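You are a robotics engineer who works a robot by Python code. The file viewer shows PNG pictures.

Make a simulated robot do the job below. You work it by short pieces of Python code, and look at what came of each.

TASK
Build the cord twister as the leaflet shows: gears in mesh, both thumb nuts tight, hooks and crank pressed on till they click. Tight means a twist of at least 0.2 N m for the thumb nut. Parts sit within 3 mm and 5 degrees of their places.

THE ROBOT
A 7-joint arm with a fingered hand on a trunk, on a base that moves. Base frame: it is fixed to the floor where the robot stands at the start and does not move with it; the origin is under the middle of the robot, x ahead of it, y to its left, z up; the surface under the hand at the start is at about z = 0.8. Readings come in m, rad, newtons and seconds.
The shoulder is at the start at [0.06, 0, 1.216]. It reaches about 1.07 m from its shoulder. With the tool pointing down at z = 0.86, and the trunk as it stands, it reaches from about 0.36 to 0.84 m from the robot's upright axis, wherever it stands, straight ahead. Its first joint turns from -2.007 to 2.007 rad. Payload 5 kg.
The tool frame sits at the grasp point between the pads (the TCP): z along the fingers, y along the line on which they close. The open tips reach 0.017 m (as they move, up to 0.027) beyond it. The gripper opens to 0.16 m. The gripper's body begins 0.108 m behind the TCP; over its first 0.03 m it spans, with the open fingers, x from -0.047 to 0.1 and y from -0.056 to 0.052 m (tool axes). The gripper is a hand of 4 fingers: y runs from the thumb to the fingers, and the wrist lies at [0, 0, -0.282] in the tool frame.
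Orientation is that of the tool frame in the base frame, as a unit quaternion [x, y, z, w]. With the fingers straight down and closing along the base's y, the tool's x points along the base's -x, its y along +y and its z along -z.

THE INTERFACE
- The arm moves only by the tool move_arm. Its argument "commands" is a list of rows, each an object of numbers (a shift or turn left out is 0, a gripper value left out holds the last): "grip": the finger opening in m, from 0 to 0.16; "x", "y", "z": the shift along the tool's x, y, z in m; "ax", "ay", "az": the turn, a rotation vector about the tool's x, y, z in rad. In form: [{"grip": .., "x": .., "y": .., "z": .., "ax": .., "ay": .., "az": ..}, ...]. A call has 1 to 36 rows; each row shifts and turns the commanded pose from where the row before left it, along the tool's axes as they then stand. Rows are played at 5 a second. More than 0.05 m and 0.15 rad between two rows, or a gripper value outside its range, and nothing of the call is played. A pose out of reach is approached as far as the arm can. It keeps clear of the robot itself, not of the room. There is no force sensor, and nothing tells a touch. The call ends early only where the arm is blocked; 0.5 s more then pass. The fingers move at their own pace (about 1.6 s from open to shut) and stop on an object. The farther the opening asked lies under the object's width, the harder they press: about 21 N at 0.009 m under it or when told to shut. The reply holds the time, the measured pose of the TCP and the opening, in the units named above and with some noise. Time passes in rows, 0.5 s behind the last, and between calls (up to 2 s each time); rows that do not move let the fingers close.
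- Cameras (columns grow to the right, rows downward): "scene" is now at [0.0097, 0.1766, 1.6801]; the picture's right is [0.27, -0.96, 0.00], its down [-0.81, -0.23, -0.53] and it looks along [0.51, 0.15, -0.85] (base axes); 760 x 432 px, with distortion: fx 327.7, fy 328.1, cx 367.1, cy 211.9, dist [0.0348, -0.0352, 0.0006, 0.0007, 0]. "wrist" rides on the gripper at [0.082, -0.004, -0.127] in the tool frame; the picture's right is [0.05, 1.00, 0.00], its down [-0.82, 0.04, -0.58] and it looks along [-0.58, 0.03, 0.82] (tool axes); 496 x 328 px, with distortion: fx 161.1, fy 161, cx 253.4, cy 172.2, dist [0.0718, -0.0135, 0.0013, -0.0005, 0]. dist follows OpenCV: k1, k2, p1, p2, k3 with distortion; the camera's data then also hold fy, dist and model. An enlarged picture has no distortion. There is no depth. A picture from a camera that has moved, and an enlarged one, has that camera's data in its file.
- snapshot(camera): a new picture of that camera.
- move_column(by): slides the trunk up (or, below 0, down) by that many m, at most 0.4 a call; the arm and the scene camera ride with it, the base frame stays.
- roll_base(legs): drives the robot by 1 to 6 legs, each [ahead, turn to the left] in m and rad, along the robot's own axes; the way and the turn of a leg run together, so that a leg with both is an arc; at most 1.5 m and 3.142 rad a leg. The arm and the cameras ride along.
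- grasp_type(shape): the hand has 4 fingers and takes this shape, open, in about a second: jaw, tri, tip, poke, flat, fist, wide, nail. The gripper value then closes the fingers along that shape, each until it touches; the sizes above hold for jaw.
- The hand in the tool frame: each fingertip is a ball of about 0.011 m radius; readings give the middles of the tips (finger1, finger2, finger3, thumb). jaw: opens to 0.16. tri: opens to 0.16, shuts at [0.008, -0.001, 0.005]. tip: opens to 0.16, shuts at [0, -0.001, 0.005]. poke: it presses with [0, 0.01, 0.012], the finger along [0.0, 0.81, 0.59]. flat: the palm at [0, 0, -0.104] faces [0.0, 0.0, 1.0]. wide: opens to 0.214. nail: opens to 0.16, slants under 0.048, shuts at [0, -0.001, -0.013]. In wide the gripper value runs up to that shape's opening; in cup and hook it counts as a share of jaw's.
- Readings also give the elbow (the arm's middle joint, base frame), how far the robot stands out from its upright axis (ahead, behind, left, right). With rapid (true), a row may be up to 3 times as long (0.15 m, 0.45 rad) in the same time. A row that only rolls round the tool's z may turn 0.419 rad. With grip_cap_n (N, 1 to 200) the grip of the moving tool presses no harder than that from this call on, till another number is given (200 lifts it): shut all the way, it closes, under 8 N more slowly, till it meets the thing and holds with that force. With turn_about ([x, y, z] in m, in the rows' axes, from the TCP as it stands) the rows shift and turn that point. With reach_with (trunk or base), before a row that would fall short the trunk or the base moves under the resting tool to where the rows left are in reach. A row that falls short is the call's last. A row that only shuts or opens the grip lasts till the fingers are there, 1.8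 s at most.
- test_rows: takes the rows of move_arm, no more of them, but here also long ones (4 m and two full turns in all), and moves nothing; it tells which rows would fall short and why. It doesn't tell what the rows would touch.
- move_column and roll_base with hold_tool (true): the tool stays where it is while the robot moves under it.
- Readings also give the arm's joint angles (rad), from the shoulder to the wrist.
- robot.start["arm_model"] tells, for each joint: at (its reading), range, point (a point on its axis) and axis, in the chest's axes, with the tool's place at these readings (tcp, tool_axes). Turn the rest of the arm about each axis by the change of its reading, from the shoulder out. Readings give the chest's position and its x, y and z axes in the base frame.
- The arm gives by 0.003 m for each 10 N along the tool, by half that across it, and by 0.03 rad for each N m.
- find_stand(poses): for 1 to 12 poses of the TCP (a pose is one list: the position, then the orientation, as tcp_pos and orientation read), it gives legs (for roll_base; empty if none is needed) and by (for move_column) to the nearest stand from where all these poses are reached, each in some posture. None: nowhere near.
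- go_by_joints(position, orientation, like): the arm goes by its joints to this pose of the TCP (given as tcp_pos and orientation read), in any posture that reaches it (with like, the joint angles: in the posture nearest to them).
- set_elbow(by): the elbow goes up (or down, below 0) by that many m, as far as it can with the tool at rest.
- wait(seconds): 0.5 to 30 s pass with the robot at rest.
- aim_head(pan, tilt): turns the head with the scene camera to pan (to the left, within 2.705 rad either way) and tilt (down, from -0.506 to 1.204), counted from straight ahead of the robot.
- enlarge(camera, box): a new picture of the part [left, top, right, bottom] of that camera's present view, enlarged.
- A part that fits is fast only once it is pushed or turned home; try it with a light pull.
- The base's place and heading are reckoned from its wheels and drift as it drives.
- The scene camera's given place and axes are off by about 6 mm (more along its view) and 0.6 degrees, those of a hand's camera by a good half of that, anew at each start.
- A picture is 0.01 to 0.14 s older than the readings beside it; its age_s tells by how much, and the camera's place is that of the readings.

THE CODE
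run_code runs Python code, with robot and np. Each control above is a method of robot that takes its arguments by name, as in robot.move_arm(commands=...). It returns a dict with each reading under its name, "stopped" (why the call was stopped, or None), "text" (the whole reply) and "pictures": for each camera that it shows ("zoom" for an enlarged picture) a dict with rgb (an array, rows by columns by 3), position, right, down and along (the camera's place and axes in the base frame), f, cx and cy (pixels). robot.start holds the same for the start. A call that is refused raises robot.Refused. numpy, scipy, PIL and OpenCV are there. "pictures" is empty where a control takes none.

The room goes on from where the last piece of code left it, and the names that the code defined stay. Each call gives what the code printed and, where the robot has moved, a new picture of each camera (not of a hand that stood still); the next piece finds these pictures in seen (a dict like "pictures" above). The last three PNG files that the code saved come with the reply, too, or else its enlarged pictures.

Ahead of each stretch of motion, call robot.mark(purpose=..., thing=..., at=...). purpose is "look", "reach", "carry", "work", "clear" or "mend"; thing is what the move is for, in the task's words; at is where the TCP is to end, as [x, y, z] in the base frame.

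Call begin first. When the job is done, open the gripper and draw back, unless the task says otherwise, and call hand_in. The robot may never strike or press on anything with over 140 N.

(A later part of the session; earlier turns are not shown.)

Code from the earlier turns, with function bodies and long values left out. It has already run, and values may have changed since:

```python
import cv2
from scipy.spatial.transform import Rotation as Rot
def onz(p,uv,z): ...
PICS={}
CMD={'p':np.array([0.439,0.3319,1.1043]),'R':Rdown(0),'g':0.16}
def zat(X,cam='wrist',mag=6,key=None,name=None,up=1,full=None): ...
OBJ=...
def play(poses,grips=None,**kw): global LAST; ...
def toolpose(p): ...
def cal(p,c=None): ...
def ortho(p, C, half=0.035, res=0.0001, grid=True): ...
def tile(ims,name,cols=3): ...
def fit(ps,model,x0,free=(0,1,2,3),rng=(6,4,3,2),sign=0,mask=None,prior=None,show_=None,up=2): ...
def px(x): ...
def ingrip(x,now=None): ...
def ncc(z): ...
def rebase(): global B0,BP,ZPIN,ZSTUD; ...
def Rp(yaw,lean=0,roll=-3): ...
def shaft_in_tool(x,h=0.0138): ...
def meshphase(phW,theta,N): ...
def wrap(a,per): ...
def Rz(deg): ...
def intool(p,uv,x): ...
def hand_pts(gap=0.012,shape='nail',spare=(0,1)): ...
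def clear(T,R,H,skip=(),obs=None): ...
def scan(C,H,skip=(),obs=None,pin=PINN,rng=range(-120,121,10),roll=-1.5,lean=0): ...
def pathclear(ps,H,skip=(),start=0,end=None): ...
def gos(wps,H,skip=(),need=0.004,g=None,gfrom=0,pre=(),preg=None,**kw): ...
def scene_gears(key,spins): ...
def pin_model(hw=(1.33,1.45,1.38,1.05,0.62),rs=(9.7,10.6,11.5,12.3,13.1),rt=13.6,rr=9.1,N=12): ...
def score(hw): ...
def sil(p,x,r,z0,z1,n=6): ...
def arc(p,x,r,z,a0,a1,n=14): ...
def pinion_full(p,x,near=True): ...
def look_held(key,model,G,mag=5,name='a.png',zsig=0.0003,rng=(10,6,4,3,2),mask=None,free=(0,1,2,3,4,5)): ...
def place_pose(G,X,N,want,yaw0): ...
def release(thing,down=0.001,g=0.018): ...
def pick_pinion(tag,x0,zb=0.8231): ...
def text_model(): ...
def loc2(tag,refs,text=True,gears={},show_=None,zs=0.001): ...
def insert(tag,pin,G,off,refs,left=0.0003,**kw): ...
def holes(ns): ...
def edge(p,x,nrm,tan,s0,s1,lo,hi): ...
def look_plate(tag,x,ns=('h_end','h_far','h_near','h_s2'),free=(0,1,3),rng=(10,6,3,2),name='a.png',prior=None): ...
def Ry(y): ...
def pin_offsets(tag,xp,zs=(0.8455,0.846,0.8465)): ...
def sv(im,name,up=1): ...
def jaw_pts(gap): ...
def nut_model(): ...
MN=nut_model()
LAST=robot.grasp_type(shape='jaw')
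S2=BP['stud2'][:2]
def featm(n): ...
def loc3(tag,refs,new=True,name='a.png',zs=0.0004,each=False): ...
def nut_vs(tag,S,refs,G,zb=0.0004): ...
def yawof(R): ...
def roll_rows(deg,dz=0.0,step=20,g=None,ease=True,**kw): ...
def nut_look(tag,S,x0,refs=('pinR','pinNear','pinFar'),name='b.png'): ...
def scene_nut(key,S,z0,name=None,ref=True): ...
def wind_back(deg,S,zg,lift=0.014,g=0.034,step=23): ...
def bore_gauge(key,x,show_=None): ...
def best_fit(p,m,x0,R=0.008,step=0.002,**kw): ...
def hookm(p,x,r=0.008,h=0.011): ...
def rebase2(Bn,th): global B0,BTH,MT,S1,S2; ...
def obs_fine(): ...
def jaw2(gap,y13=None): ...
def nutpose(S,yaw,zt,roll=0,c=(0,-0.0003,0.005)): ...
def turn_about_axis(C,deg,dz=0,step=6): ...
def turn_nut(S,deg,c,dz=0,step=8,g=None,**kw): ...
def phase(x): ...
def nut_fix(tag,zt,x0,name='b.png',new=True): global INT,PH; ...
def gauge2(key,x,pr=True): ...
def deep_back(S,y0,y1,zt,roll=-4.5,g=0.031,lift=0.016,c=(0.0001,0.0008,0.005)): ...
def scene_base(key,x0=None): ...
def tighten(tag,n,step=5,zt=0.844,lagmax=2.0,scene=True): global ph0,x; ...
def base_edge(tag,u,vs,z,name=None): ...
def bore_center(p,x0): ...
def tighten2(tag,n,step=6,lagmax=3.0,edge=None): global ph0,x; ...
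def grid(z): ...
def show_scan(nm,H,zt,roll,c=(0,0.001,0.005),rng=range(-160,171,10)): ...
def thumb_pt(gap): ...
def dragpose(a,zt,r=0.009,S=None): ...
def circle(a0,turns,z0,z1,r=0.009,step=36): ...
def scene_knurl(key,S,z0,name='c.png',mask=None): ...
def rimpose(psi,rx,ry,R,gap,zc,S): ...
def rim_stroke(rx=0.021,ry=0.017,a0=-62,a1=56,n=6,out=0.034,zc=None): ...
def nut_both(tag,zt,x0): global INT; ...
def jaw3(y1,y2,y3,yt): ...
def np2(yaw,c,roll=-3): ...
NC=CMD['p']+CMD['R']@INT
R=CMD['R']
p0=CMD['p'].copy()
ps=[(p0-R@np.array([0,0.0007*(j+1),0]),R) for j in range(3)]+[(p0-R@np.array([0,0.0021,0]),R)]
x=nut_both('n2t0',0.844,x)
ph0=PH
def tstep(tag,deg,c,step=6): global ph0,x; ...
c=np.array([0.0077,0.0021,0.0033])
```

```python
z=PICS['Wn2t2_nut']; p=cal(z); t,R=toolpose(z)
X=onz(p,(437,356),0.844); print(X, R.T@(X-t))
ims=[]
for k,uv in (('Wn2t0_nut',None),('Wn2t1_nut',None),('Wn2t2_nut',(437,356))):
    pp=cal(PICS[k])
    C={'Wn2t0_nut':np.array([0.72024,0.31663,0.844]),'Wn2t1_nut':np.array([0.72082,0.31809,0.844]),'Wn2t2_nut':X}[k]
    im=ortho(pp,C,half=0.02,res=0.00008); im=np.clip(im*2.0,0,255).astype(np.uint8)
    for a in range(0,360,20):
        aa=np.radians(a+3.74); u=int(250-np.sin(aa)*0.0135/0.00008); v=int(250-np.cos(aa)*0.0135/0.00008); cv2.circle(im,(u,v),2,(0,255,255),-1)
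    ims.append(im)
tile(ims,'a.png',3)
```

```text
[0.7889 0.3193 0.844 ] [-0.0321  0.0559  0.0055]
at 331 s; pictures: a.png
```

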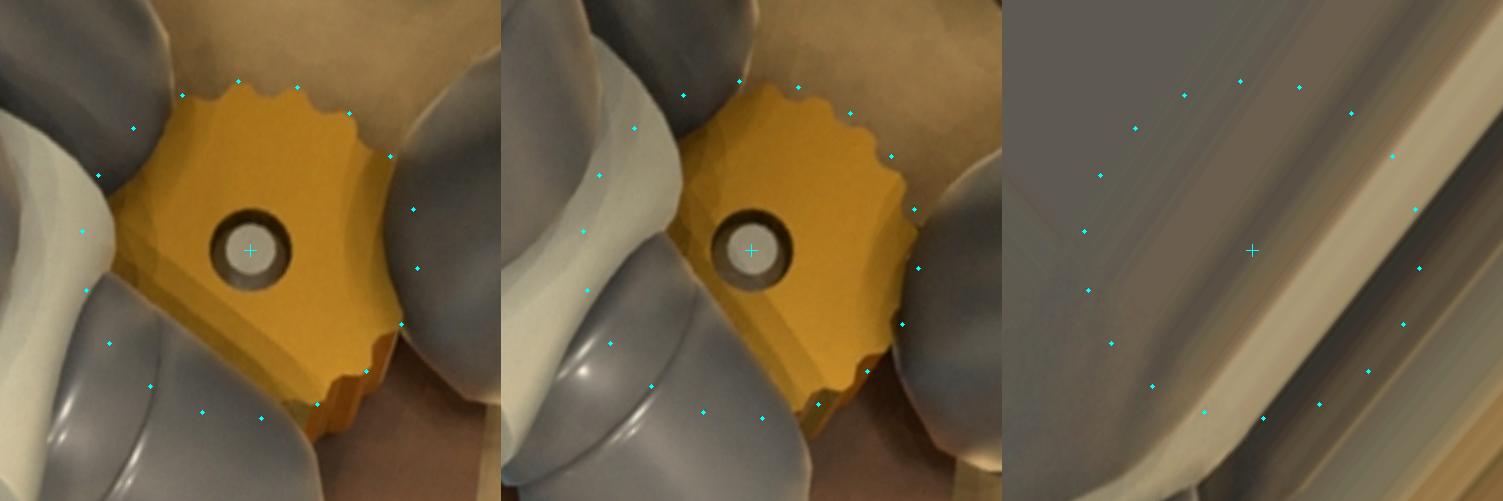

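```python
X=onz(p,(218.5,178),0.844); print(X, R.T@(X-t))
def mko(p,P,W,uv):
    H_,W_=p['rgb'].shape[:2]; ok=np.zeros(len(uv),bool)
    om=(p['rgb'][...,0].astype(float)>2.6*p['rgb'][...,2].astype(float)+5).astype(np.uint8)
    gm=(p['rgb'][...,0].astype(float)<1.35*p['rgb'][...,2].astype(float)).astype(np.uint8)
    om=cv2.dilate(om,np.ones((7,7),np.uint8)); gm=cv2.dilate(cv2.erode(gm,np.ones((3,3),np.uint8)),np.ones((7,7),np.uint8))
    v=np.clip(uv[:,1].astype(int),0,H_-1);u=np.clip(uv[:,0].astype(int),0,W_-1)
    return (om[v,u]>0)&(gm[v,u]==0)
for s in (0,5,10,15):
    try:
        ims=[];xx,i=fit(p,MN,np.r_[X,np.radians(s),0,0],free=(3,),rng=(4,3),mask=mko); xx,i=fit(p,MN,xx,free=(0,1,3),rng=(3,2),mask=mko,show_=ims); print(s,px(xx),i,(ingrip(xx,(t,R))[0]*1000).round(2))
    except Exception as e: print(s,e)
ims=[]
for k in ('Wn2t0_nut','Wn2t1_nut','Wn2t2_nut'):
    pp=cal(PICS[k])
    C={'Wn2t0_nut':np.array([0.72024,0.31663,0.844]),'Wn2t1_nut':np.array([0.72082,0.31809,0.844]),'Wn2t2_nut':X}[k]
    im=ortho(pp,C,half=0.02,res=0.00008); im=np.clip(im*2.0,0,255).astype(np.uint8)
    for a in range(0,360,20):
        aa=np.radians(a+3.74); u=int(250-np.sin(aa)*0.0135/0.00008); v=int(250-np.cos(aa)*0.0135/0.00008); cv2.circle(im,(u,v),2,(0,255,255),-1)
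    ims.append(im)
tile(ims,'a.png',3)
```

```text
[0.7206 0.3188 0.844 ] [0.0122 0.0039 0.003 ]
0 xyz [720.59 319.4  844.  ] spin -1.37 tilt [0. 0.] n 38 med 0.21 px inl 0.74 [12.68  4.35  3.04]
5 xyz [720.57 319.41 844.  ] spin 0.42 tilt [0. 0.] n 30 med 0.17 px inl 0.70 [12.71  4.35  3.04]
10 xyz [720.56 319.4  844.  ] spin 7.98 tilt [0. 0.] n 26 med 0.19 px inl 0.77 [12.7   4.33  3.04]
15 xyz [720.56 319.44 844.  ] spin 17.93 tilt [0. 0.] n 39 med 0.15 px inl 0.97 [12.73  4.36  3.04]
at 331 s; pictures: a.png
```

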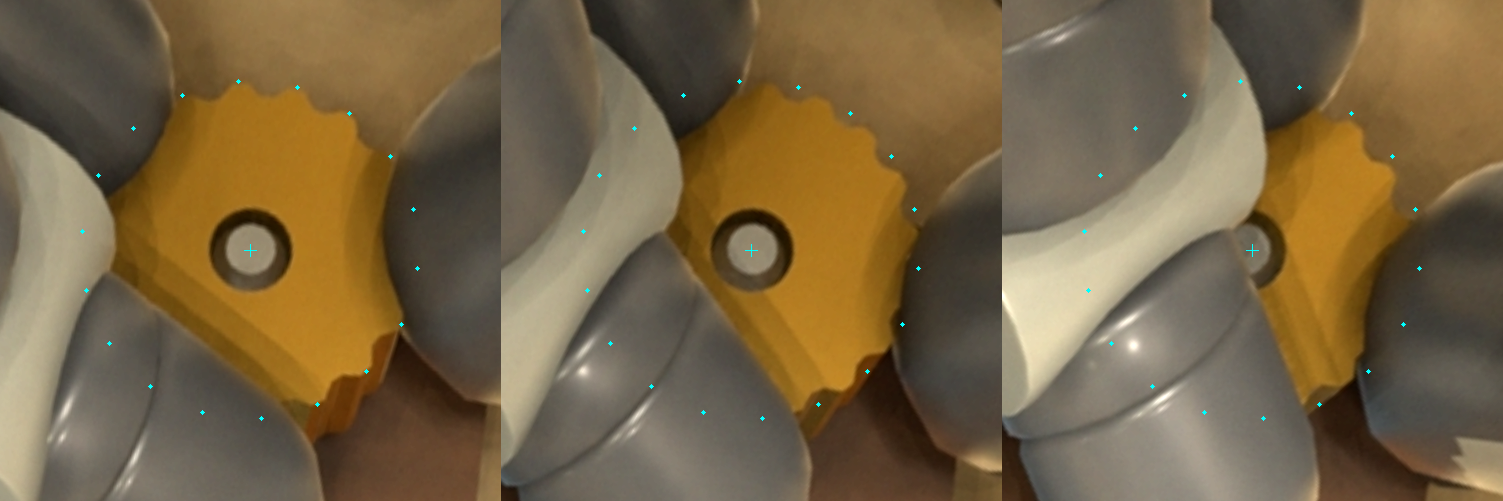

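```python
S2n=S2+[-0.0005,0.0008]
def sc(nm,H,c,roll=-3,rng=range(-130,41,10),dz=0):
    print(nm,' '.join('%d:%.0f%s'%(y,c_[0]*1000,'' if c_[0]>0.003 else '('+c_[1]+')') for y in rng for c_ in [clear(*nutpose(S2n,y,0.844+dz,roll,c),H,skip=('stud2',),obs=obs_fine())]))
for y1 in (0.027,0.02,0.01,0.0,-0.005):
    sc('x=0 y13=%.3f'%y1,jaw3(y1,0.026,y1,-0.027),(0,0,0.0035))
for y1 in (0.01,0.0,-0.005):
    sc('x=0,y+4 y13=%.3f'%y1,jaw3(y1,0.026,y1,-0.02),(0,0.004,0.0035))
for y1 in (0.027,0.02,0.01,0.0,-0.005):
    sc('x=8 y13=%.3f'%y1,jaw3(y1,0.026,y1,-0.027),(0.008,0.002,0.0035))
sc('x=0 open, lifted 8',jaw3(0.028,0.028,0.028,-0.03),(0,0,0.0035),dz=0.008)
sc('x=0 wide range',jaw3(0.028,0.028,0.028,-0.03),(0,0,0.0035),rng=range(-280,111,10))
sc('x=0 wide range shut',jaw3(0.0,0.026,0.0,-0.02),(0,0.004,0.0035),rng=range(-280,111,10))
```

```text
x=0 y13=0.027 -130:-6(knob) -120:-3(knob) -110:-2(pinEnd_top) -100:-6(pinEnd_top) -90:-7(pinEnd_top) -80:-4(pinEnd_top) -70:0(pinEnd_top) -60:2(pinFar) -50:-2(pinFar) -40:-5(pinFar_top) -30:-4(pinFar_top) -20:-2(knob) -10:-7(knob) 0:-11(knob) 10:-10(knob) 20:-6(knob) 30:-7(pinEnd_top) 40:-11(pinEnd_top)
x=0 y13=0.020 -130:-6(knob) -120:-3(knob) -110:-2(pinEnd_top) -100:-6(pinEnd_top) -90:-7(pinEnd_top) -80:-4(pinEnd_top) -70:0(pinEnd_top) -60:1(pinFar) -50:-1(pinFar_top) -40:-2(pinFar_top) -30:1(pinFar_top) -20:-3(knob) -10:-7(knob) 0:-9(knob) 10:-6(knob) 20:-5(pinEnd) 30:-9(pinEnd_top) 40:-10(pinEnd_top)
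x=0 y13=0.010 -130:-6(knob) -120:-3(knob) -110:-2(pinEnd_top) -100:-6(pinEnd_top) -90:-7(pinEnd_top) -80:-4(pinEnd_top) -70:0(pinEnd_top) -60:4 -50:3 -40:3(knob) -30:0(knob) -20:-2(knob) -10:-4(knob) 0:-3(knob) 10:-5(pinEnd) 20:-6(pinEnd_top) 30:-6(pinEnd_top) 40:-3(knob)
x=0 y13=0.000 -130:-6(knob) -120:-3(knob) -110:-2(pinEnd_top) -100:-6(pinEnd_top) -90:-7(pinEnd_top) -80:-4(pinEnd_top) -70:0(pinEnd_top) -60:5 -50:3(knob) -40:2(knob) -30:1(knob) -20:-0(pinEnd) -10:-3(pinEnd) 0:-4(pinEnd) 10:-3(pinEnd_top) 20:-2(pinEnd_top) 30:-1(knob) 40:-3(knob)
x=0 y13=-0.005 -130:-6(knob) -120:-3(knob) -110:-2(pinEnd_top) -100:-6(pinEnd_top) -90:-7(pinEnd_top) -80:-4(pinEnd_top) -70:0(pinEnd_top) -60:2(knob) -50:2(knob) -40:2(knob) -30:-0(pinEnd) -20:-4(pinEnd) -10:-5(pinEnd) 0:-3(pinEnd) 10:-2(pinEnd_top) 20:0(pinEnd_top) 30:-1(knob) 40:-3(knob)
x=0,y+4 y13=0.010 -130:-4(knob) -120:-1(knob) -110:-0(pinEnd_top) -100:-4(pinEnd_top) -90:-5(pinEnd_top) -80:-3(pinEnd_top) -70:1(pinEnd_top) -60:5 -50:5 -40:2(knob) -30:0(knob) -20:-2(knob) -10:-2(knob) 0:-3(pinEnd) 10:-5(pinEnd) 20:-5(pinEnd_top) 30:-4(pinEnd_top) 40:-1(knob)
x=0,y+4 y13=0.000 -130:-4(knob) -120:-1(knob) -110:-0(pinEnd_top) -100:-4(pinEnd_top) -90:-5(pinEnd_top) -80:-3(pinEnd_top) -70:1(pinEnd_top) -60:3(knob) -50:2(knob) -40:2(knob) -30:1(pinEnd) -20:-3(pinEnd) -10:-5(pinEnd) 0:-3(pinEnd) 10:-2(pinEnd_top) 20:0(pinEnd_top) 30:2(knob) 40:-1(knob)
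x=0,y+4 y13=-0.005 -130:-4(knob) -120:-1(knob) -110:-0(pinEnd_top) -100:-4(pinEnd_top) -90:-5(pinEnd_top) -80:-3(pinEnd_top) -70:1(pinEnd_top) -60:1(knob) -50:2(knob) -40:1(pinEnd) -30:-4(pinEnd) -20:-6(pinEnd) -10:-4(pinEnd) 0:-2(pinEnd_top) 10:0(pinEnd_top) 20:3(pinEnd_top) 30:2(knob) 40:-1(knob)
x=8 y13=0.027 -130:-4(knob) -120:-4(pinEnd_top) -110:-9(pinEnd_top) -100:-9(pinEnd_top) -90:-5(pinEnd_top) -80:1(pinEnd_top) -70:2(wall) -60:0(wall) -50:1(wall) -40:2(pinFar_top) -30:-1(pinFar_top) -20:1(pinFar_top) -10:1(knob) 0:-5(knob) 10:-8(knob) 20:-6(knob) 30:-3(knob) 40:-6(pinEnd_top)
x=8 y13=0.020 -130:-4(knob) -120:-4(pinEnd_top) -110:-9(pinEnd_top) -100:-9(pinEnd_top) -90:-5(pinEnd_top) -80:1(pinEnd_top) -70:4 -60:3(wall) -50:3(wall) -40:5 -30:4 -20:5 -10:1(knob) 0:-2(knob) 10:-3(knob) 20:-2(knob) 30:-2(pinEnd) 40:-4(pinEnd_top)
x=8 y13=0.010 -130:-4(knob) -120:-4(pinEnd_top) -110:-9(pinEnd_top) -100:-9(pinEnd_top) -90:-5(pinEnd_top) -80:1(pinEnd_top) -70:7 -60:6 -50:6 -40:7 -30:8 -20:6 -10:3 0:2(knob) 10:2(pinEnd) 20:2(pinEnd) 30:1(pinEnd_top) 40:1(pinEnd_top)
x=8 y13=0.000 -130:-4(knob) -120:-4(pinEnd_top) -110:-9(pinEnd_top) -100:-9(pinEnd_top) -90:-5(pinEnd_top) -80:1(pinEnd_top) -70:7 -60:9 -50:9 -40:9 -30:6 -20:4 -10:3 0:3 10:5 20:4 30:5 40:1(knob)
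x=8 y13=-0.005 -130:-4(knob) -120:-4(pinEnd_top) -110:-9(pinEnd_top) -100:-9(pinEnd_top) -90:-5(pinEnd_top) -80:1(pinEnd_top) -70:7 -60:9 -50:8 -40:5 -30:3(pinEnd) -20:2(pinEnd) -10:3(pinEnd) 0:5 10:5 20:4 30:6 40:1(knob)
x=0 open, lifted 8 -130:-3(knob) -120:-1(knob) -110:0(pinEnd_top) -100:-3(pinEnd_top) -90:-4(pinEnd_top) -80:-2(pinEnd_top) -70:2(pinEnd_top) -60:3(wall) -50:-0(pinFar_top) -40:-1(pinFar_top) -30:1(pinFar_top) -20:-2(knob) -10:-7(knob) 0:-9(knob) 10:-6(knob) 20:-2(knob) 30:-4(pinEnd_top) 40:-6(pinEnd_top)
x=0 wide range -280:-11(knob) -270:-11(knob) -260:-7(knob) -250:-2(knob) -240:-5(pinEnd_top) -230:-11(pinEnd_top) -220:-17(wall) -210:-24(wall) -200:-28(wall) -190:-29(wall) -180:-28(wall) -170:-24(wall) -160:-18(wall) -150:-9(wall) -140:-8(knob) -130:-8(knob) -120:-5(knob) -110:-3(pinEnd_top) -100:-8(pinEnd_top) -90:-10(pinEnd_top) -80:-6(pinEnd_top) -70:-1(pinEnd) -60:2(pinFar) -50:-2(pinFar) -40:-6(pinFar_top) -30:-5(pinFar_top) -20:-2(knob) -10:-7(knob) 0:-11(knob) 10:-11(knob) 20:-7(knob) 30:-6(pinEnd_top) 40:-11(pinEnd_top) 50:-10(pinEnd_top) 60:-3(pinEnd_top) 70:-7(knob) 80:-11(knob) 90:-11(knob) 100:-7(knob) 110:-2(knob)
x=0 wide range shut -280:-5(wall) -270:-5(wall) -260:-4(wall) -250:-0(wall) -240:0(wall) -230:-10(wall) -220:-19(wall) -210:-25(wall) -200:-29(wall) -190:-30(wall) -180:-28(wall) -170:-23(wall) -160:-16(wall) -150:-7(wall) -140:-4(knob) -130:-4(knob) -120:-1(knob) -110:-0(pinEnd_top) -100:-4(pinEnd_top) -90:-5(pinEnd_top) -80:-3(pinEnd_top) -70:1(pinEnd_top) -60:3(knob) -50:2(knob) -40:2(knob) -30:1(pinEnd) -20:-3(pinEnd) -10:-5(pinEnd) 0:-3(pinEnd) 10:-2(pinEnd_top) 20:0(pinEnd_top) 30:2(knob) 40:-1(knob) 50:-1(knob) 60:2(knob) 70:-2(wall) 80:-5(wall) 90:-5(wall) 100:-4(wall) 110:-0(wall)
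at 331 s; pictures: none, as the robot has not moved
```

```python
robot.mark(purpose='mend',thing='thumb nut',at=[float(v) for v in CMD['p']])
p1,R1=np2(-49,[0.0085,0.0005,0.0035])
print(CMD['p'],p1)
play([(CMD['p'],CMD['R']),(p1,R1),(p1,R1)],[0.030]*3)
x=np.r_[0.7206,0.3188,0.844,0,0,0]
x=nut_both('n2r0',0.844,x); h=gauge2('Wn2r0_nut',x)
zb=zat(OBJ['base'],cam='scene',key='Sn2r0_base',name='c.png',up=1.5); xs=scene_base('Sn2r0_base')
```

```text
[0.7269 0.3094 0.8448] [0.7286 0.3098 0.8456]
t 332.8 tcp [0.7255, 0.3116, 0.8481] yaw -49.04 zax [0.0336 0.0352] open 0.0308 stopped None
  q [-0.274, 1.229, 0.337, 0.969, -0.67, 1.112, -0.417] tips [[0.0306, 0.025, 0.0055], [0.0001, 0.0258, 0.0063], [-0.0298, 0.0246, 0.0049], [-0.0004, -0.0282, 0.0038]]
  cmd [0.7286 0.3098 0.8456]  cam-cmd [-4.5  1.3  2.5] read-cmd [-3.1  1.8  2.5] rot err [-0.03  0.32 -0.03] chest z 1.2187
nut xyz [720.37 317.93 844.  ] spin -2.21 tilt [0. 0.] n 136 med 0.30 px inl 0.99 in tool [8.98 0.22 3.41] phase in hand 6.83 in room 17.79 yaw err -0.03
   by scale in tool [8.77 0.22 3.79]
  Wn2r0_nut: nut top above stud -0.14 mm (r 2.01 err 0.018 lateral 0.00)
scene: base [683.95 356.42] spin -0.11 text centre [630.84 346.59] n 212 med 0.18 px inl 0.89
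at 333 s; pictures: scene, wrist, b.png, c.png
```

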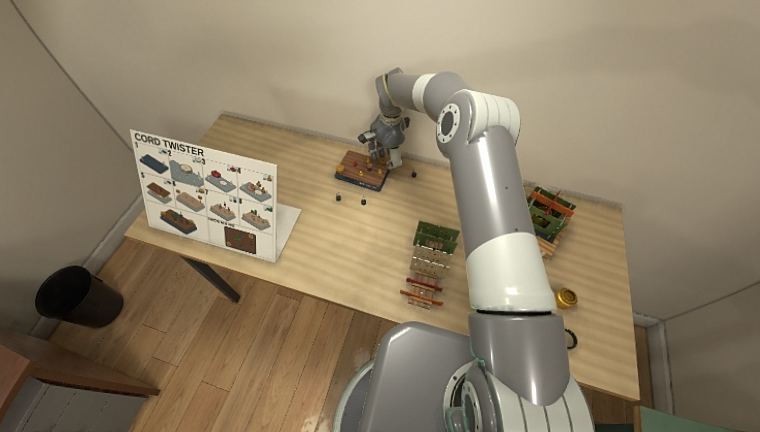

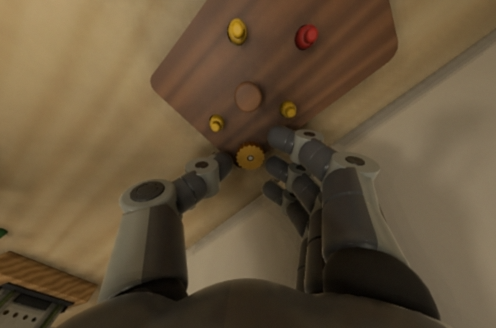

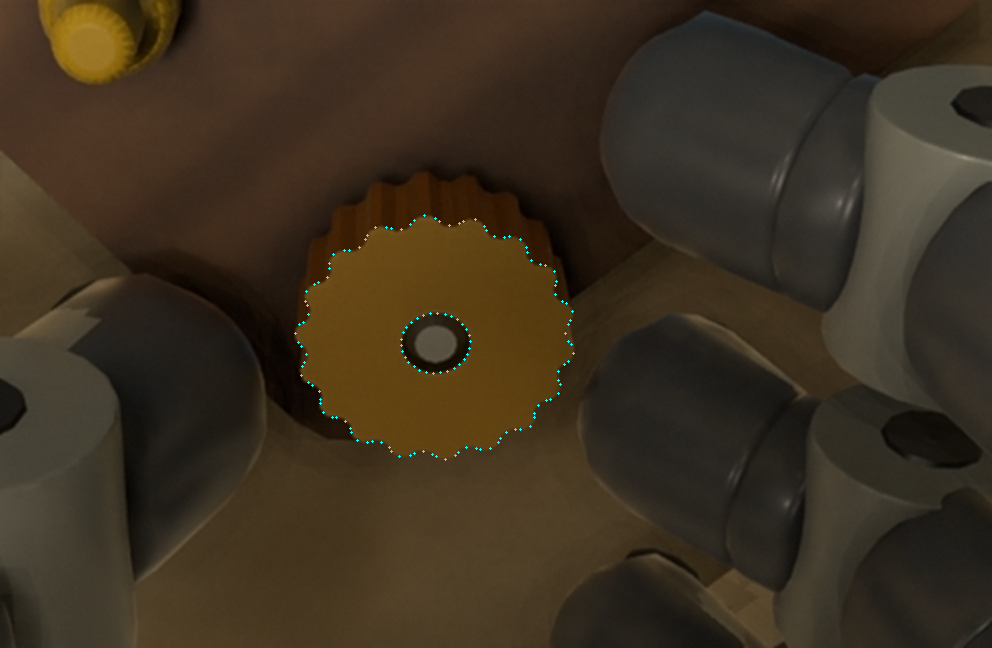

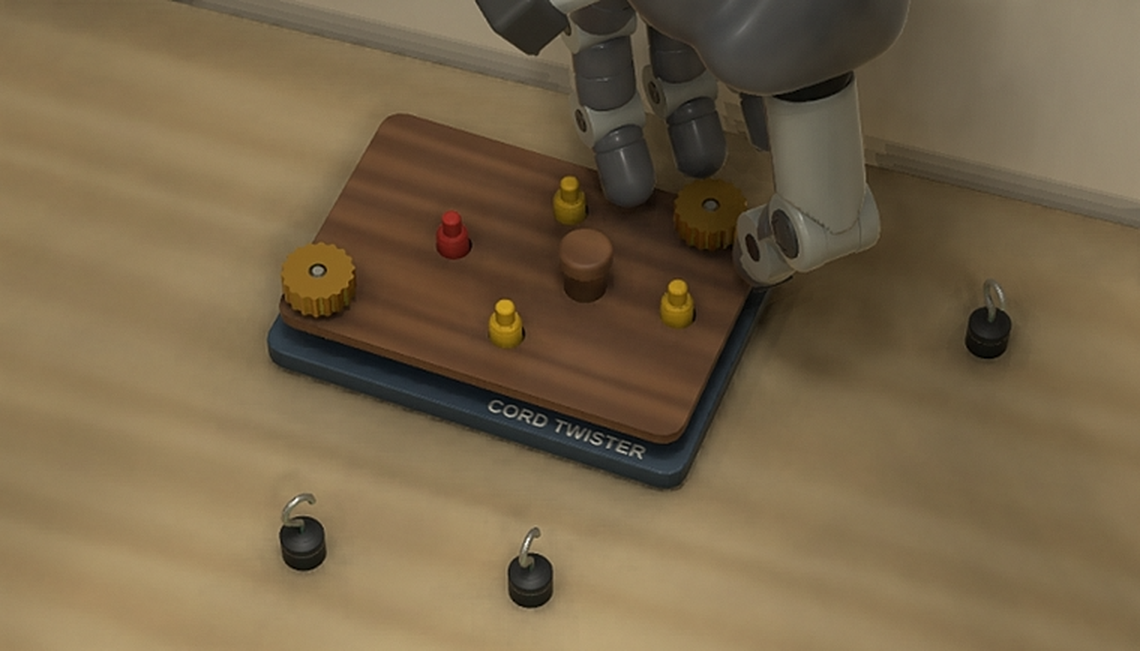

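```python
d=loc3('n2r0',['pinFar','pinEnd','pinNear'],each=True)
print('nut seen rel. to S2',((x[:2]-S2)*1000).round(2))
S2n=S2+(x[:2]-S2-d[:2]); print(S2n)
for xx in (0,0.002,0.003,0.004,0.005):
    sc('x=%.0f open'%(xx*1000),jaw3(0.025,0.026,0.025,-0.028),(xx,0.0005,0.0035),rng=range(-75,-24,5))
for xx in (0,0.001):
  for y1,yy,yt in ((0.010,0.001,-0.025),(0.002,0.003,-0.021),(-0.004,0.004,-0.02)):
    sc('x=%.0f y13=%.0f'%(xx*1000,y1*1000),jaw3(y1,0.025,y1,yt),(xx,yy,0.0035),rng=range(-75,-24,5))
```

```text
pinFar [-0.96 -0.47] n 24 med 0.51 px inl 0.75
   pinEnd [-0.59  0.14] n 24 med 0.53 px inl 0.58
   pinNear [-0.83  0.23] n 23 med 0.74 px inl 0.52
base seen shifted by mm [-0.39 -0.45 -1.37] n 72 med 0.32 px inl 0.86
nut seen rel. to S2 [-1.18  0.32]
[0.7208 0.3184]
x=0 open -75:-3(pinEnd_top) -70:-0(pinEnd_top) -65:2(pinEnd) -60:1(pinFar) -55:-0(pinFar) -50:-2(pinFar_top) -45:-4(pinFar_top) -40:-4(pinFar_top) -35:-4(pinFar_top) -30:-2(pinFar_top) -25:-0(knob)
x=2 open -75:-1(pinEnd_top) -70:2(pinEnd_top) -65:3 -60:3 -55:1(pinFar) -50:-0(pinFar) -45:-2(pinFar_top) -40:-3(pinFar_top) -35:-3(pinFar_top) -30:-2(pinFar_top) -25:-0(pinFar_top)
x=3 open -75:-0(pinEnd_top) -70:2(pinEnd) -65:3(wall) -60:3(wall) -55:2(pinFar) -50:1(pinFar) -45:-1(pinFar_top) -40:-2(pinFar_top) -35:-3(pinFar_top) -30:-2(pinFar_top) -25:-0(pinFar_top)
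x=4 open -75:1(pinEnd_top) -70:3 -65:2(wall) -60:2(wall) -55:2(wall) -50:2(pinFar) -45:0(pinFar_top) -40:-1(pinFar_top) -35:-2(pinFar_top) -30:-2(pinFar_top) -25:-0(pinFar_top)
x=5 open -75:2(pinEnd_top) -70:3(wall) -65:2(wall) -60:2(wall) -55:2(wall) -50:3(pinFar) -45:1(pinFar_top) -40:-1(pinFar_top) -35:-1(pinFar_top) -30:-1(pinFar_top) -25:-0(pinFar_top)
x=0 y13=10 -75:-2(pinEnd_top) -70:1(pinEnd_top) -65:3 -60:4 -55:4 -50:4 -45:4 -40:2(knob) -35:1(knob) -30:0(knob) -25:-1(knob)
x=0 y13=2 -75:-1(pinEnd_top) -70:1(pinEnd_top) -65:4 -60:4 -55:3(knob) -50:2(knob) -45:2(knob) -40:2(knob) -35:1(knob) -30:1(knob) -25:1(knob)
x=0 y13=-4 -75:-1(pinEnd_top) -70:1(pinEnd_top) -65:1(knob) -60:1(knob) -55:1(knob) -50:2(knob) -45:2(knob) -40:1(pinEnd) -35:-1(pinEnd) -30:-3(pinEnd) -25:-5(pinEnd)
x=1 y13=10 -75:-1(pinEnd_top) -70:1(pinEnd_top) -65:4 -60:5 -55:5 -50:4 -45:5 -40:3 -35:2(knob) -30:1(knob) -25:-0(knob)
x=1 y13=2 -75:-0(pinEnd_top) -70:2(pinEnd_top) -65:5 -60:5 -55:4 -50:3 -45:3 -40:3(knob) -35:2(knob) -30:2(knob) -25:1(pinEnd)
x=1 y13=-4 -75:-0(pinEnd_top) -70:2(pinEnd_top) -65:2(knob) -60:2(knob) -55:2(knob) -50:3(knob) -45:3(knob) -40:1(pinEnd) -35:-1(pinEnd) -30:-3(pinEnd) -25:-4(pinEnd)
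at 333 s; pictures: a.png
```

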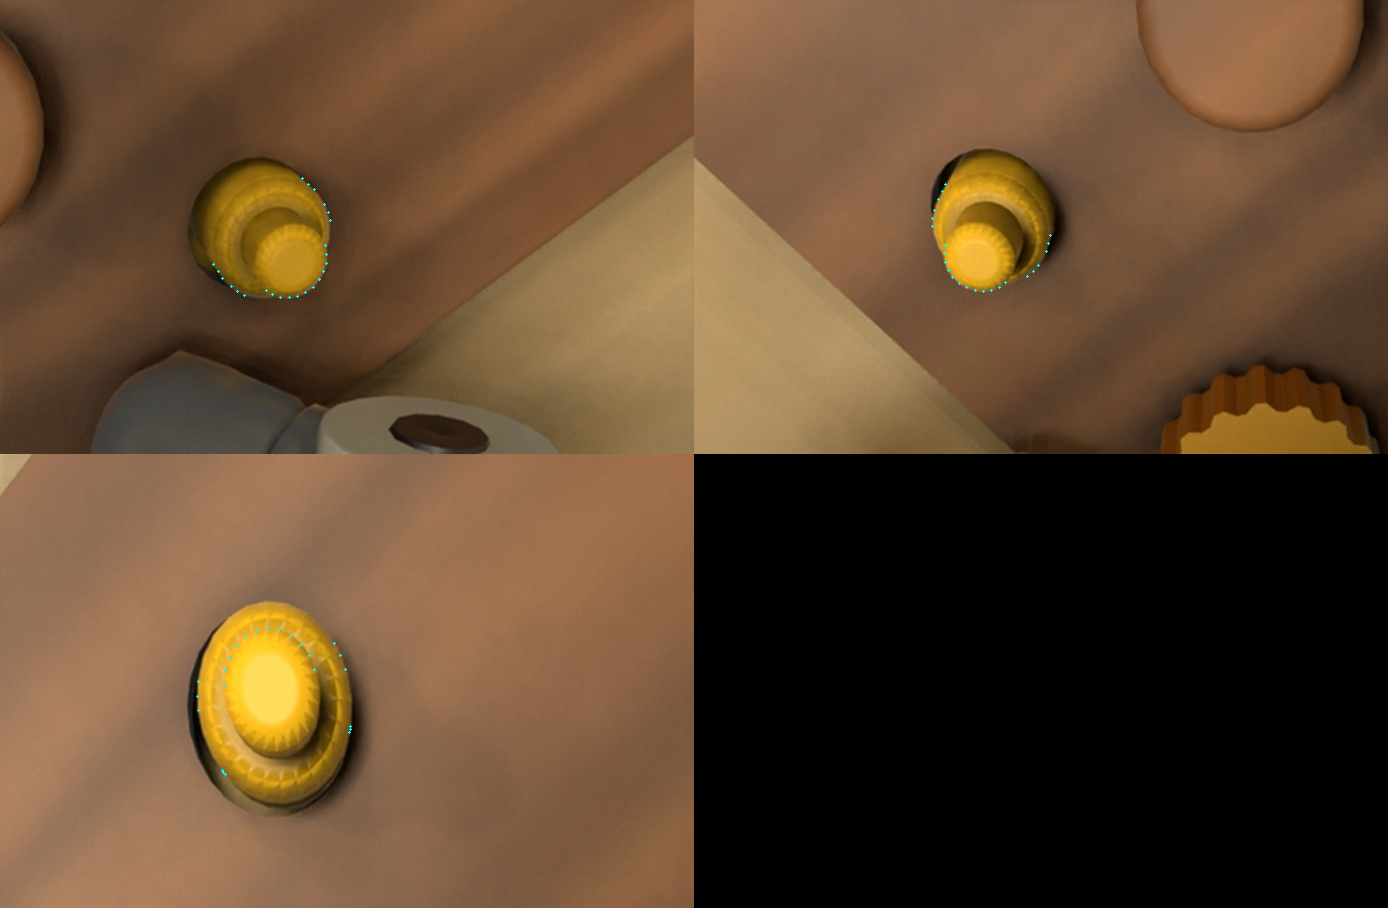

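```python
c0=CMD['R'].T@(NC-CMD['p']); NC=CMD['p']+CMD['R']@np.array([0.00885,0.00022,0.0036]); print(NC)
p1,R1=np2(-48.5,[0.004,0.0,0.0033]); p2,R2=np2(-48,[0.0008,-0.0003,0.0030])
robot.mark(purpose='reach',thing='thumb nut',at=[float(v) for v in p2])
play([(p1,R1),(p2,R2),(p2,R2),(p2,R2),(p2,R2)],[0.030,0.0,0.0,0.0,0.0],grip_cap_n=8)
x=nut_both('n2r1',0.844,x)
```

```text
[0.7231 0.3167 0.8421]
t 334.2 tcp [0.7225, 0.3146, 0.8477] yaw -48.05 zax [0.038  0.0312] open 0.0185 stopped None
  q [-0.283, 1.223, 0.333, 0.981, -0.675, 1.105, -0.419] tips [[0.0295, 0.0088, 0.0068], [-0.0002, 0.0244, 0.0076], [-0.0304, 0.0117, 0.0056], [0.0005, -0.0305, 0.0046]]
  cmd [0.7238 0.3162 0.8451]  cam-cmd [ 1.  -2.7  2.1] read-cmd [-1.3 -1.6  2.6] rot err [-0.52  0.01  0.07] chest z 1.2187
nut xyz [721.18 319.   844.  ] spin -2.40 tilt [0. 0.] n 135 med 0.47 px inl 0.95 in tool [4.86 0.88 2.74] phase in hand 5.58 in room 17.60 yaw err 0.02
   by scale in tool [4.28 0.87 3.71]
at 334 s; pictures: scene, wrist, b.png
```

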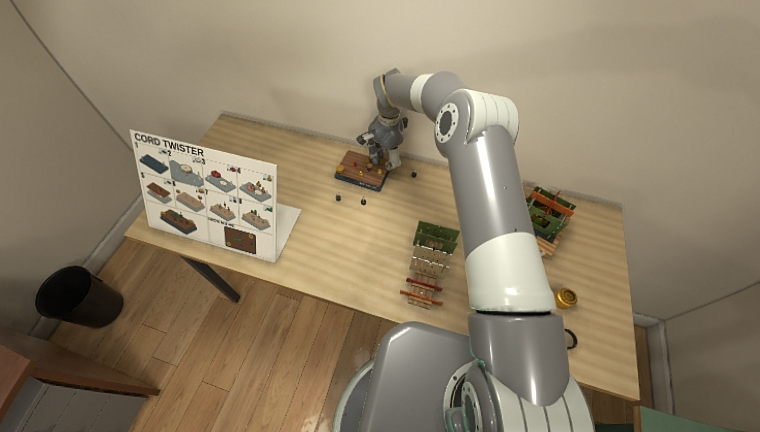

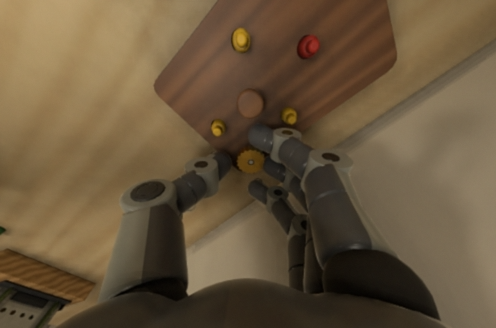

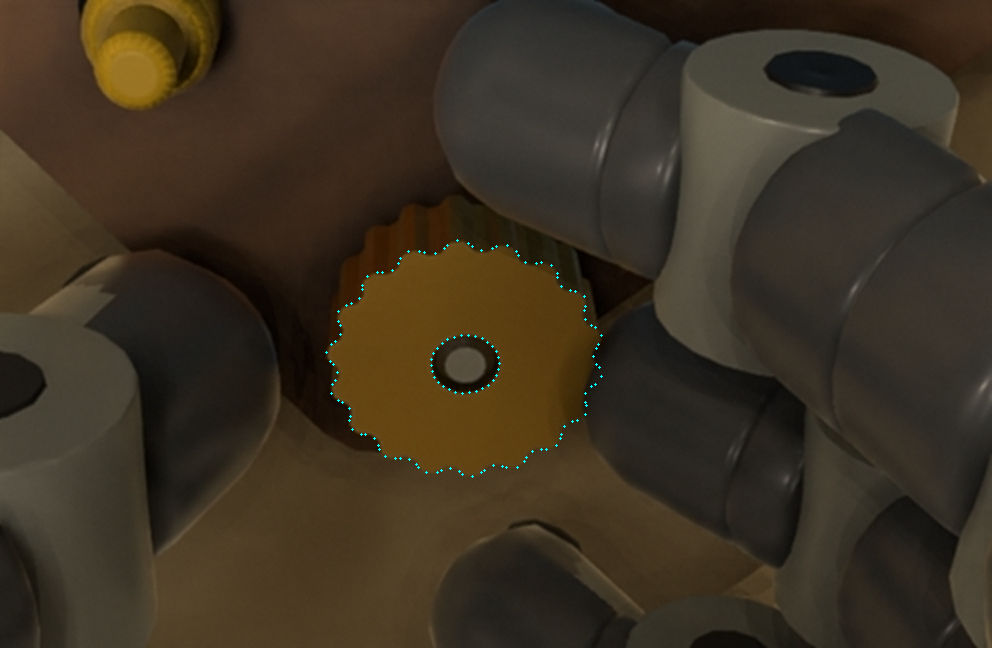

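```python
p2,R2=np2(-48,[0.0008,-0.0003,0.0053])
play([(p2,R2)]*3,None)
x=nut_both('n2r2',0.844,x)
```

```text
t 337.0 tcp [0.7228, 0.313, 0.8476] yaw -47.79 zax [0.0347 0.024 ] open 0.0189 stopped None
  q [-0.283, 1.223, 0.333, 0.981, -0.677, 1.107, -0.421] tips [[0.0306, 0.0059, 0.0049], [0.0, 0.0247, 0.0059], [-0.0299, 0.0074, 0.0045], [0.0, -0.0287, 0.0055]]
  cmd [0.7237 0.3162 0.8474]  cam-cmd [-0.9 -3.1 -0.3] read-cmd [-0.9 -3.2  0.2] rot err [-0.52  0.22  0.12] chest z 1.2187
nut xyz [721.62 318.48 844.  ] spin -2.18 tilt [0. 0.] n 133 med 0.14 px inl 0.98 in tool [4.32 1.79 3.42] phase in hand 5.66 in room 17.82 yaw err 0.16
   by scale in tool [4.32 1.78 3.43]
at 337 s; pictures: scene, wrist, b.png
```

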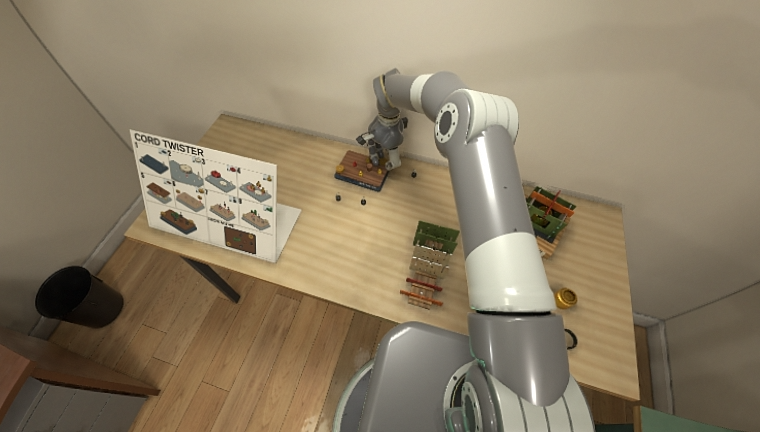

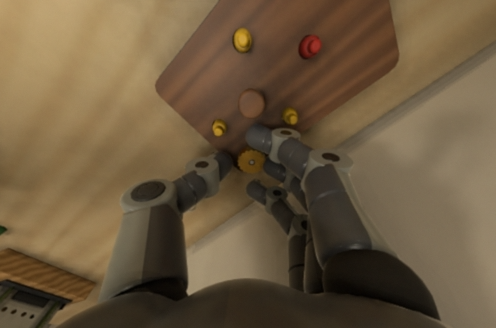

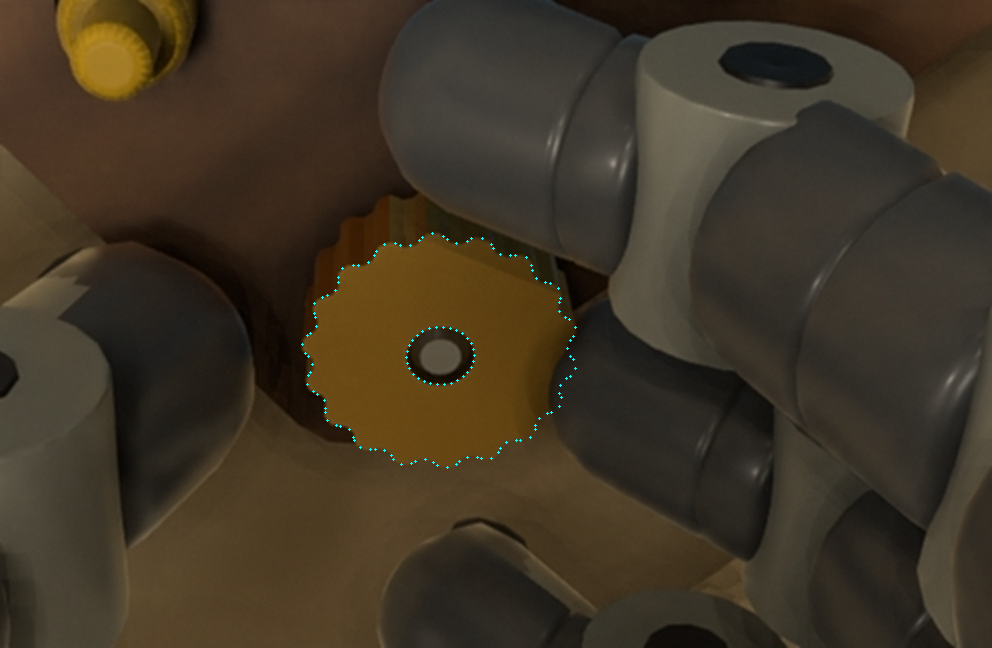

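```python
p2,R2=np2(-48,[0.0015,-0.0003,0.0073])
robot.mark(purpose='mend',thing='thumb nut',at=[float(v) for v in p2])
play([(p2,R2)]*2,[0.029]*2)
x=nut_both('n2r3',0.844,x)
```

```text
t 338.2 tcp [0.7211, 0.3168, 0.8506] yaw -48.21 zax [0.0344 0.0328] open 0.0274 stopped None
  q [-0.283, 1.218, 0.337, 0.984, -0.672, 1.108, -0.417] tips [[0.0299, 0.0245, 0.0065], [-0.0001, 0.0253, 0.0062], [-0.0309, 0.0244, 0.0076], [-0.0001, -0.0276, 0.0046]]
  cmd [0.7241 0.3156 0.8494]  cam-cmd [-3.4  1.1  1.5] read-cmd [-3.   1.2  1.2] rot err [-0.23  0.18 -0.13] chest z 1.2187
nut xyz [720.92 317.62 844.  ] spin -2.21 tilt [0. 0.] n 136 med 0.40 px inl 0.98 in tool [ 1.55 -0.18  6.32] phase in hand 5.95 in room 17.79 yaw err -0.16
   by scale in tool [ 1.12 -0.18  7.03]
at 338 s; pictures: scene, wrist, b.png
```

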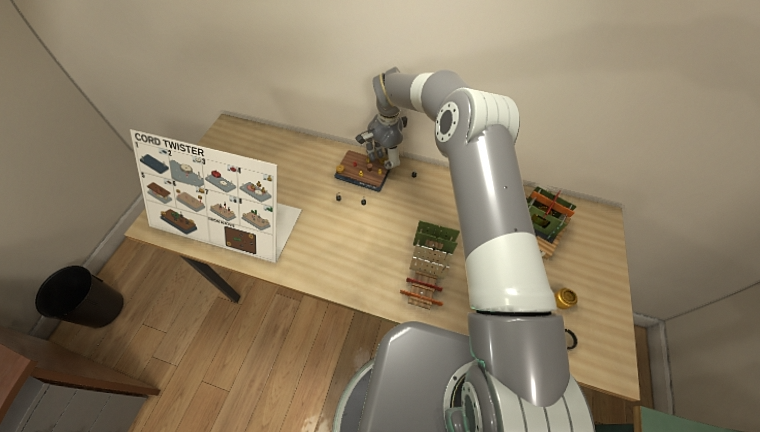

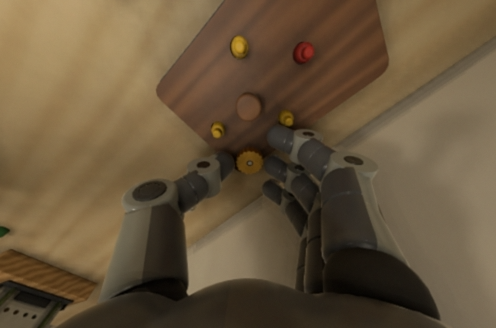

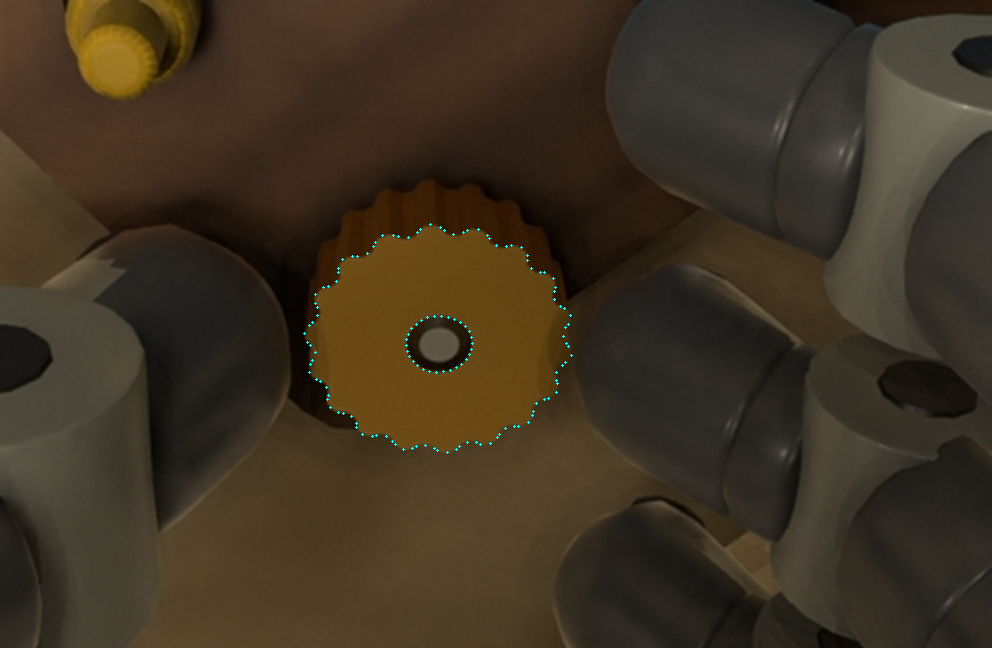

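```python
pa,Ra=np2(-48,[0.0008,-0.0003,0.0062]); pb,Rb=np2(-48,[0.0004,-0.0003,0.0045]); pc,Rc=np2(-48,[0.0002,-0.0003,0.0036])
robot.mark(purpose='reach',thing='thumb nut',at=[float(v) for v in pc])
play([(pa,Ra),(pb,Rb),(pc,Rc)],[0.0]*3,grip_cap_n=3)
x=nut_both('n2r4',0.844,x)
```

```text
t 339.3 tcp [0.7203, 0.317, 0.8496] yaw -48.31 zax [0.0344 0.0328] open 0.0152 stopped None
  q [-0.284, 1.222, 0.337, 0.981, -0.672, 1.107, -0.415] tips [[0.0296, 0.01, 0.0054], [0.0001, 0.0242, 0.0058], [-0.0296, 0.0107, 0.0065], [-0.0004, -0.023, 0.0035]]
  cmd [0.7234 0.3167 0.8457]  cam-cmd [-2.8  0.4  3.8] read-cmd [-3.1  0.3  3.9] rot err [-0.15  0.33 -0.16] chest z 1.2188
nut xyz [721.05 318.06 844.  ] spin -2.31 tilt [0. 0.] n 134 med 0.33 px inl 0.92 in tool [1.   0.36 4.38] phase in hand 5.92 in room 17.69 yaw err -0.23
   by scale in tool [0.62 0.35 5.01]
at 339 s; pictures: scene, wrist, b.png
```

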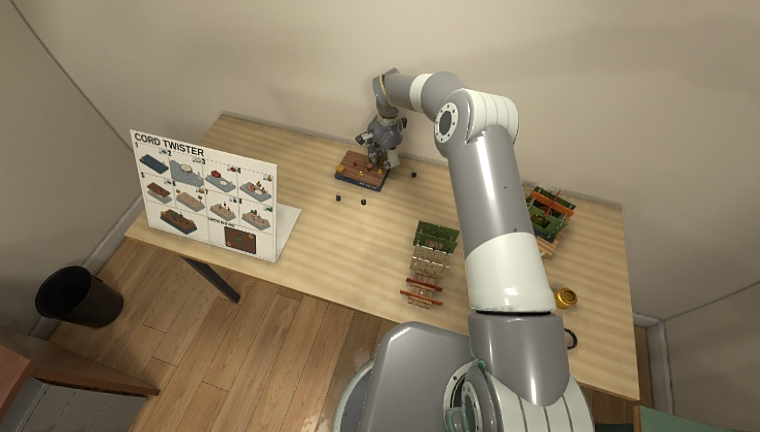

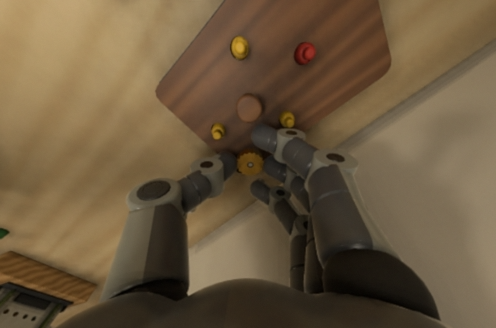

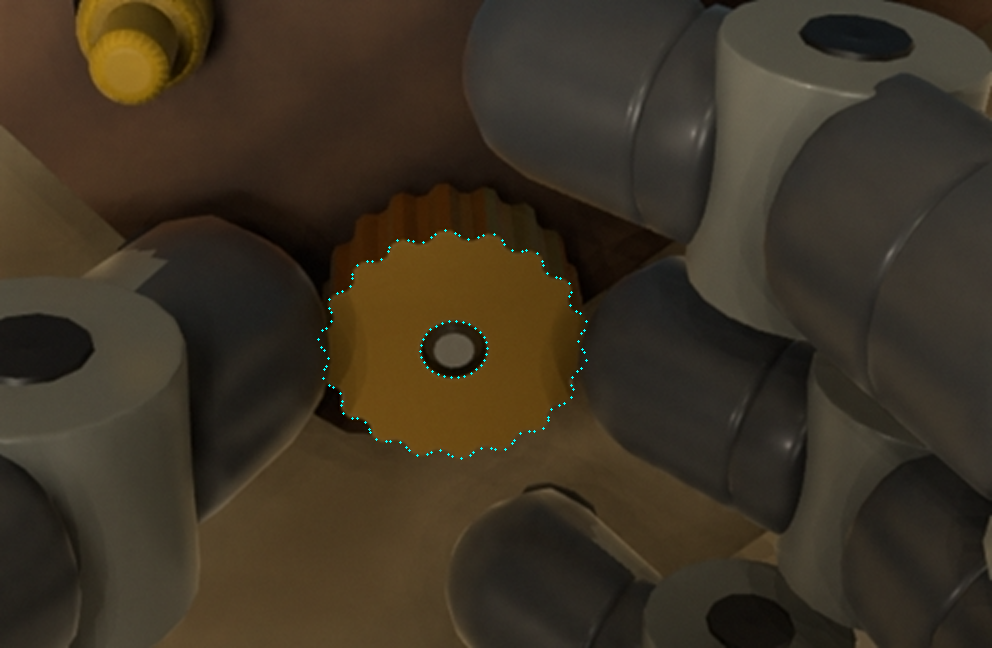

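```python
ps=[np2(-48,[0.0,yy,zz]) for yy,zz in ((0.0008,0.0033),(0.0018,0.003),(0.0028,0.0028),(0.0033,0.0026),(0.0033,0.0026))]
robot.mark(purpose='work',thing='thumb nut',at=[float(v) for v in ps[-1][0]])
play(ps,None,grip_cap_n=200)
x=nut_both('n2u0',0.844,x); ph0=PH
```

```text
t 340.5 tcp [0.7173, 0.3144, 0.8476] yaw -48.31 zax [0.0344 0.0328] open 0.0122 stopped None
  q [-0.278, 1.211, 0.337, 1.011, -0.668, 1.084, -0.401] tips [[0.0297, -0.0012, 0.0024], [-0.0003, 0.0262, 0.0074], [-0.0295, 0.0, 0.0013], [-0.0002, -0.018, 0.0029]]
  cmd [0.7206 0.3144 0.8445]  cam-cmd [-3.6 -0.3  3.6] read-cmd [-3.3 -0.   3.1] rot err [-0.09  0.14 -0.32] chest z 1.2187
nut xyz [721.14 317.88 844.  ] spin -1.68 tilt [0. 0.] n 112 med 0.32 px inl 0.96 in tool [0.69 4.43 3.06] phase in hand 6.64 in room 18.32 yaw err -0.32
   by scale in tool [0.25 4.45 3.75]
at 341 s; pictures: scene, wrist, b.png
```

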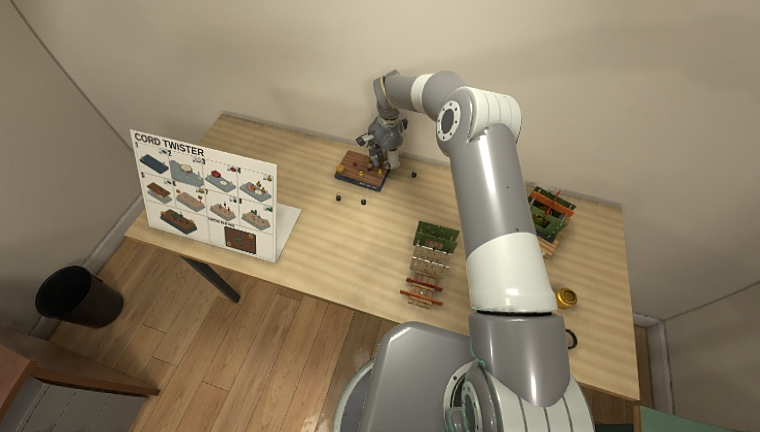

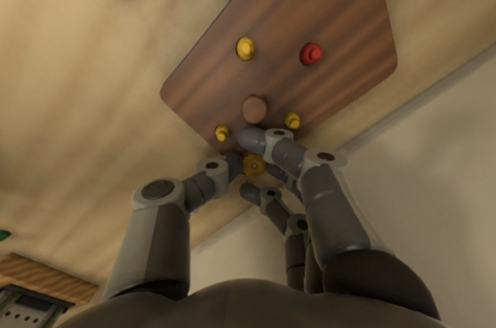

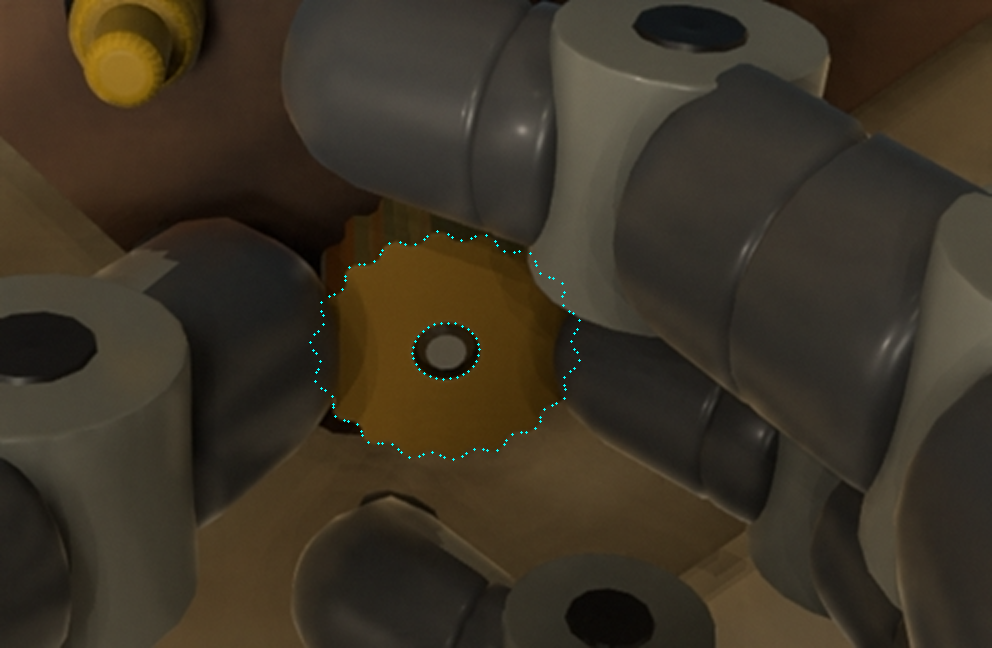

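```python
c=np.array([-0.0002,0.0035,0.0026])
for j in range(3):
    l0=PH
    tstep('n2u%d'%(j+1),7.3,c,step=3.7)
    if wrap(PH-l0-8,20)+8>3 or abs(INT[0])>0.002: break
zb=zat(OBJ['base'],cam='scene',key='Sn2u_base',name='c.png',up=1.5); xs=scene_base('Sn2u_base')
```

```text
t 341.3 tcp [0.716, 0.3156, 0.848] yaw -55.44 zax [0.0426 0.0295] open 0.0122 stopped None
  q [-0.291, 1.204, 0.311, 1.019, -0.644, 1.07, -0.276] tips [[0.0297, -0.0012, 0.0024], [-0.0004, 0.0267, 0.0062], [-0.0295, 0.0, 0.0013], [-0.0002, -0.018, 0.0029]]
  cmd [0.72   0.3148 0.8445]  cam-cmd [-2.5  0.6  3.4] read-cmd [-4.   0.8  3.5] rot err [ 0.04  0.06 -0.21] chest z 1.2187
nut xyz [721.55 318.27 844.  ] spin -3.02 tilt [0. 0.] n 109 med 0.26 px inl 0.95 in tool [0.29 4.62 3.14] phase in hand 12.45 in room 16.98 yaw err -0.18
   by scale in tool [0.01 4.63 3.57]
   lag 5.81  read yaw err -0.14
scene: base [683.95 356.6 ] spin -0.09 text centre [630.84 346.75] n 213 med 0.17 px inl 0.88
at 341 s; pictures: scene, wrist, b.png, c.png
```

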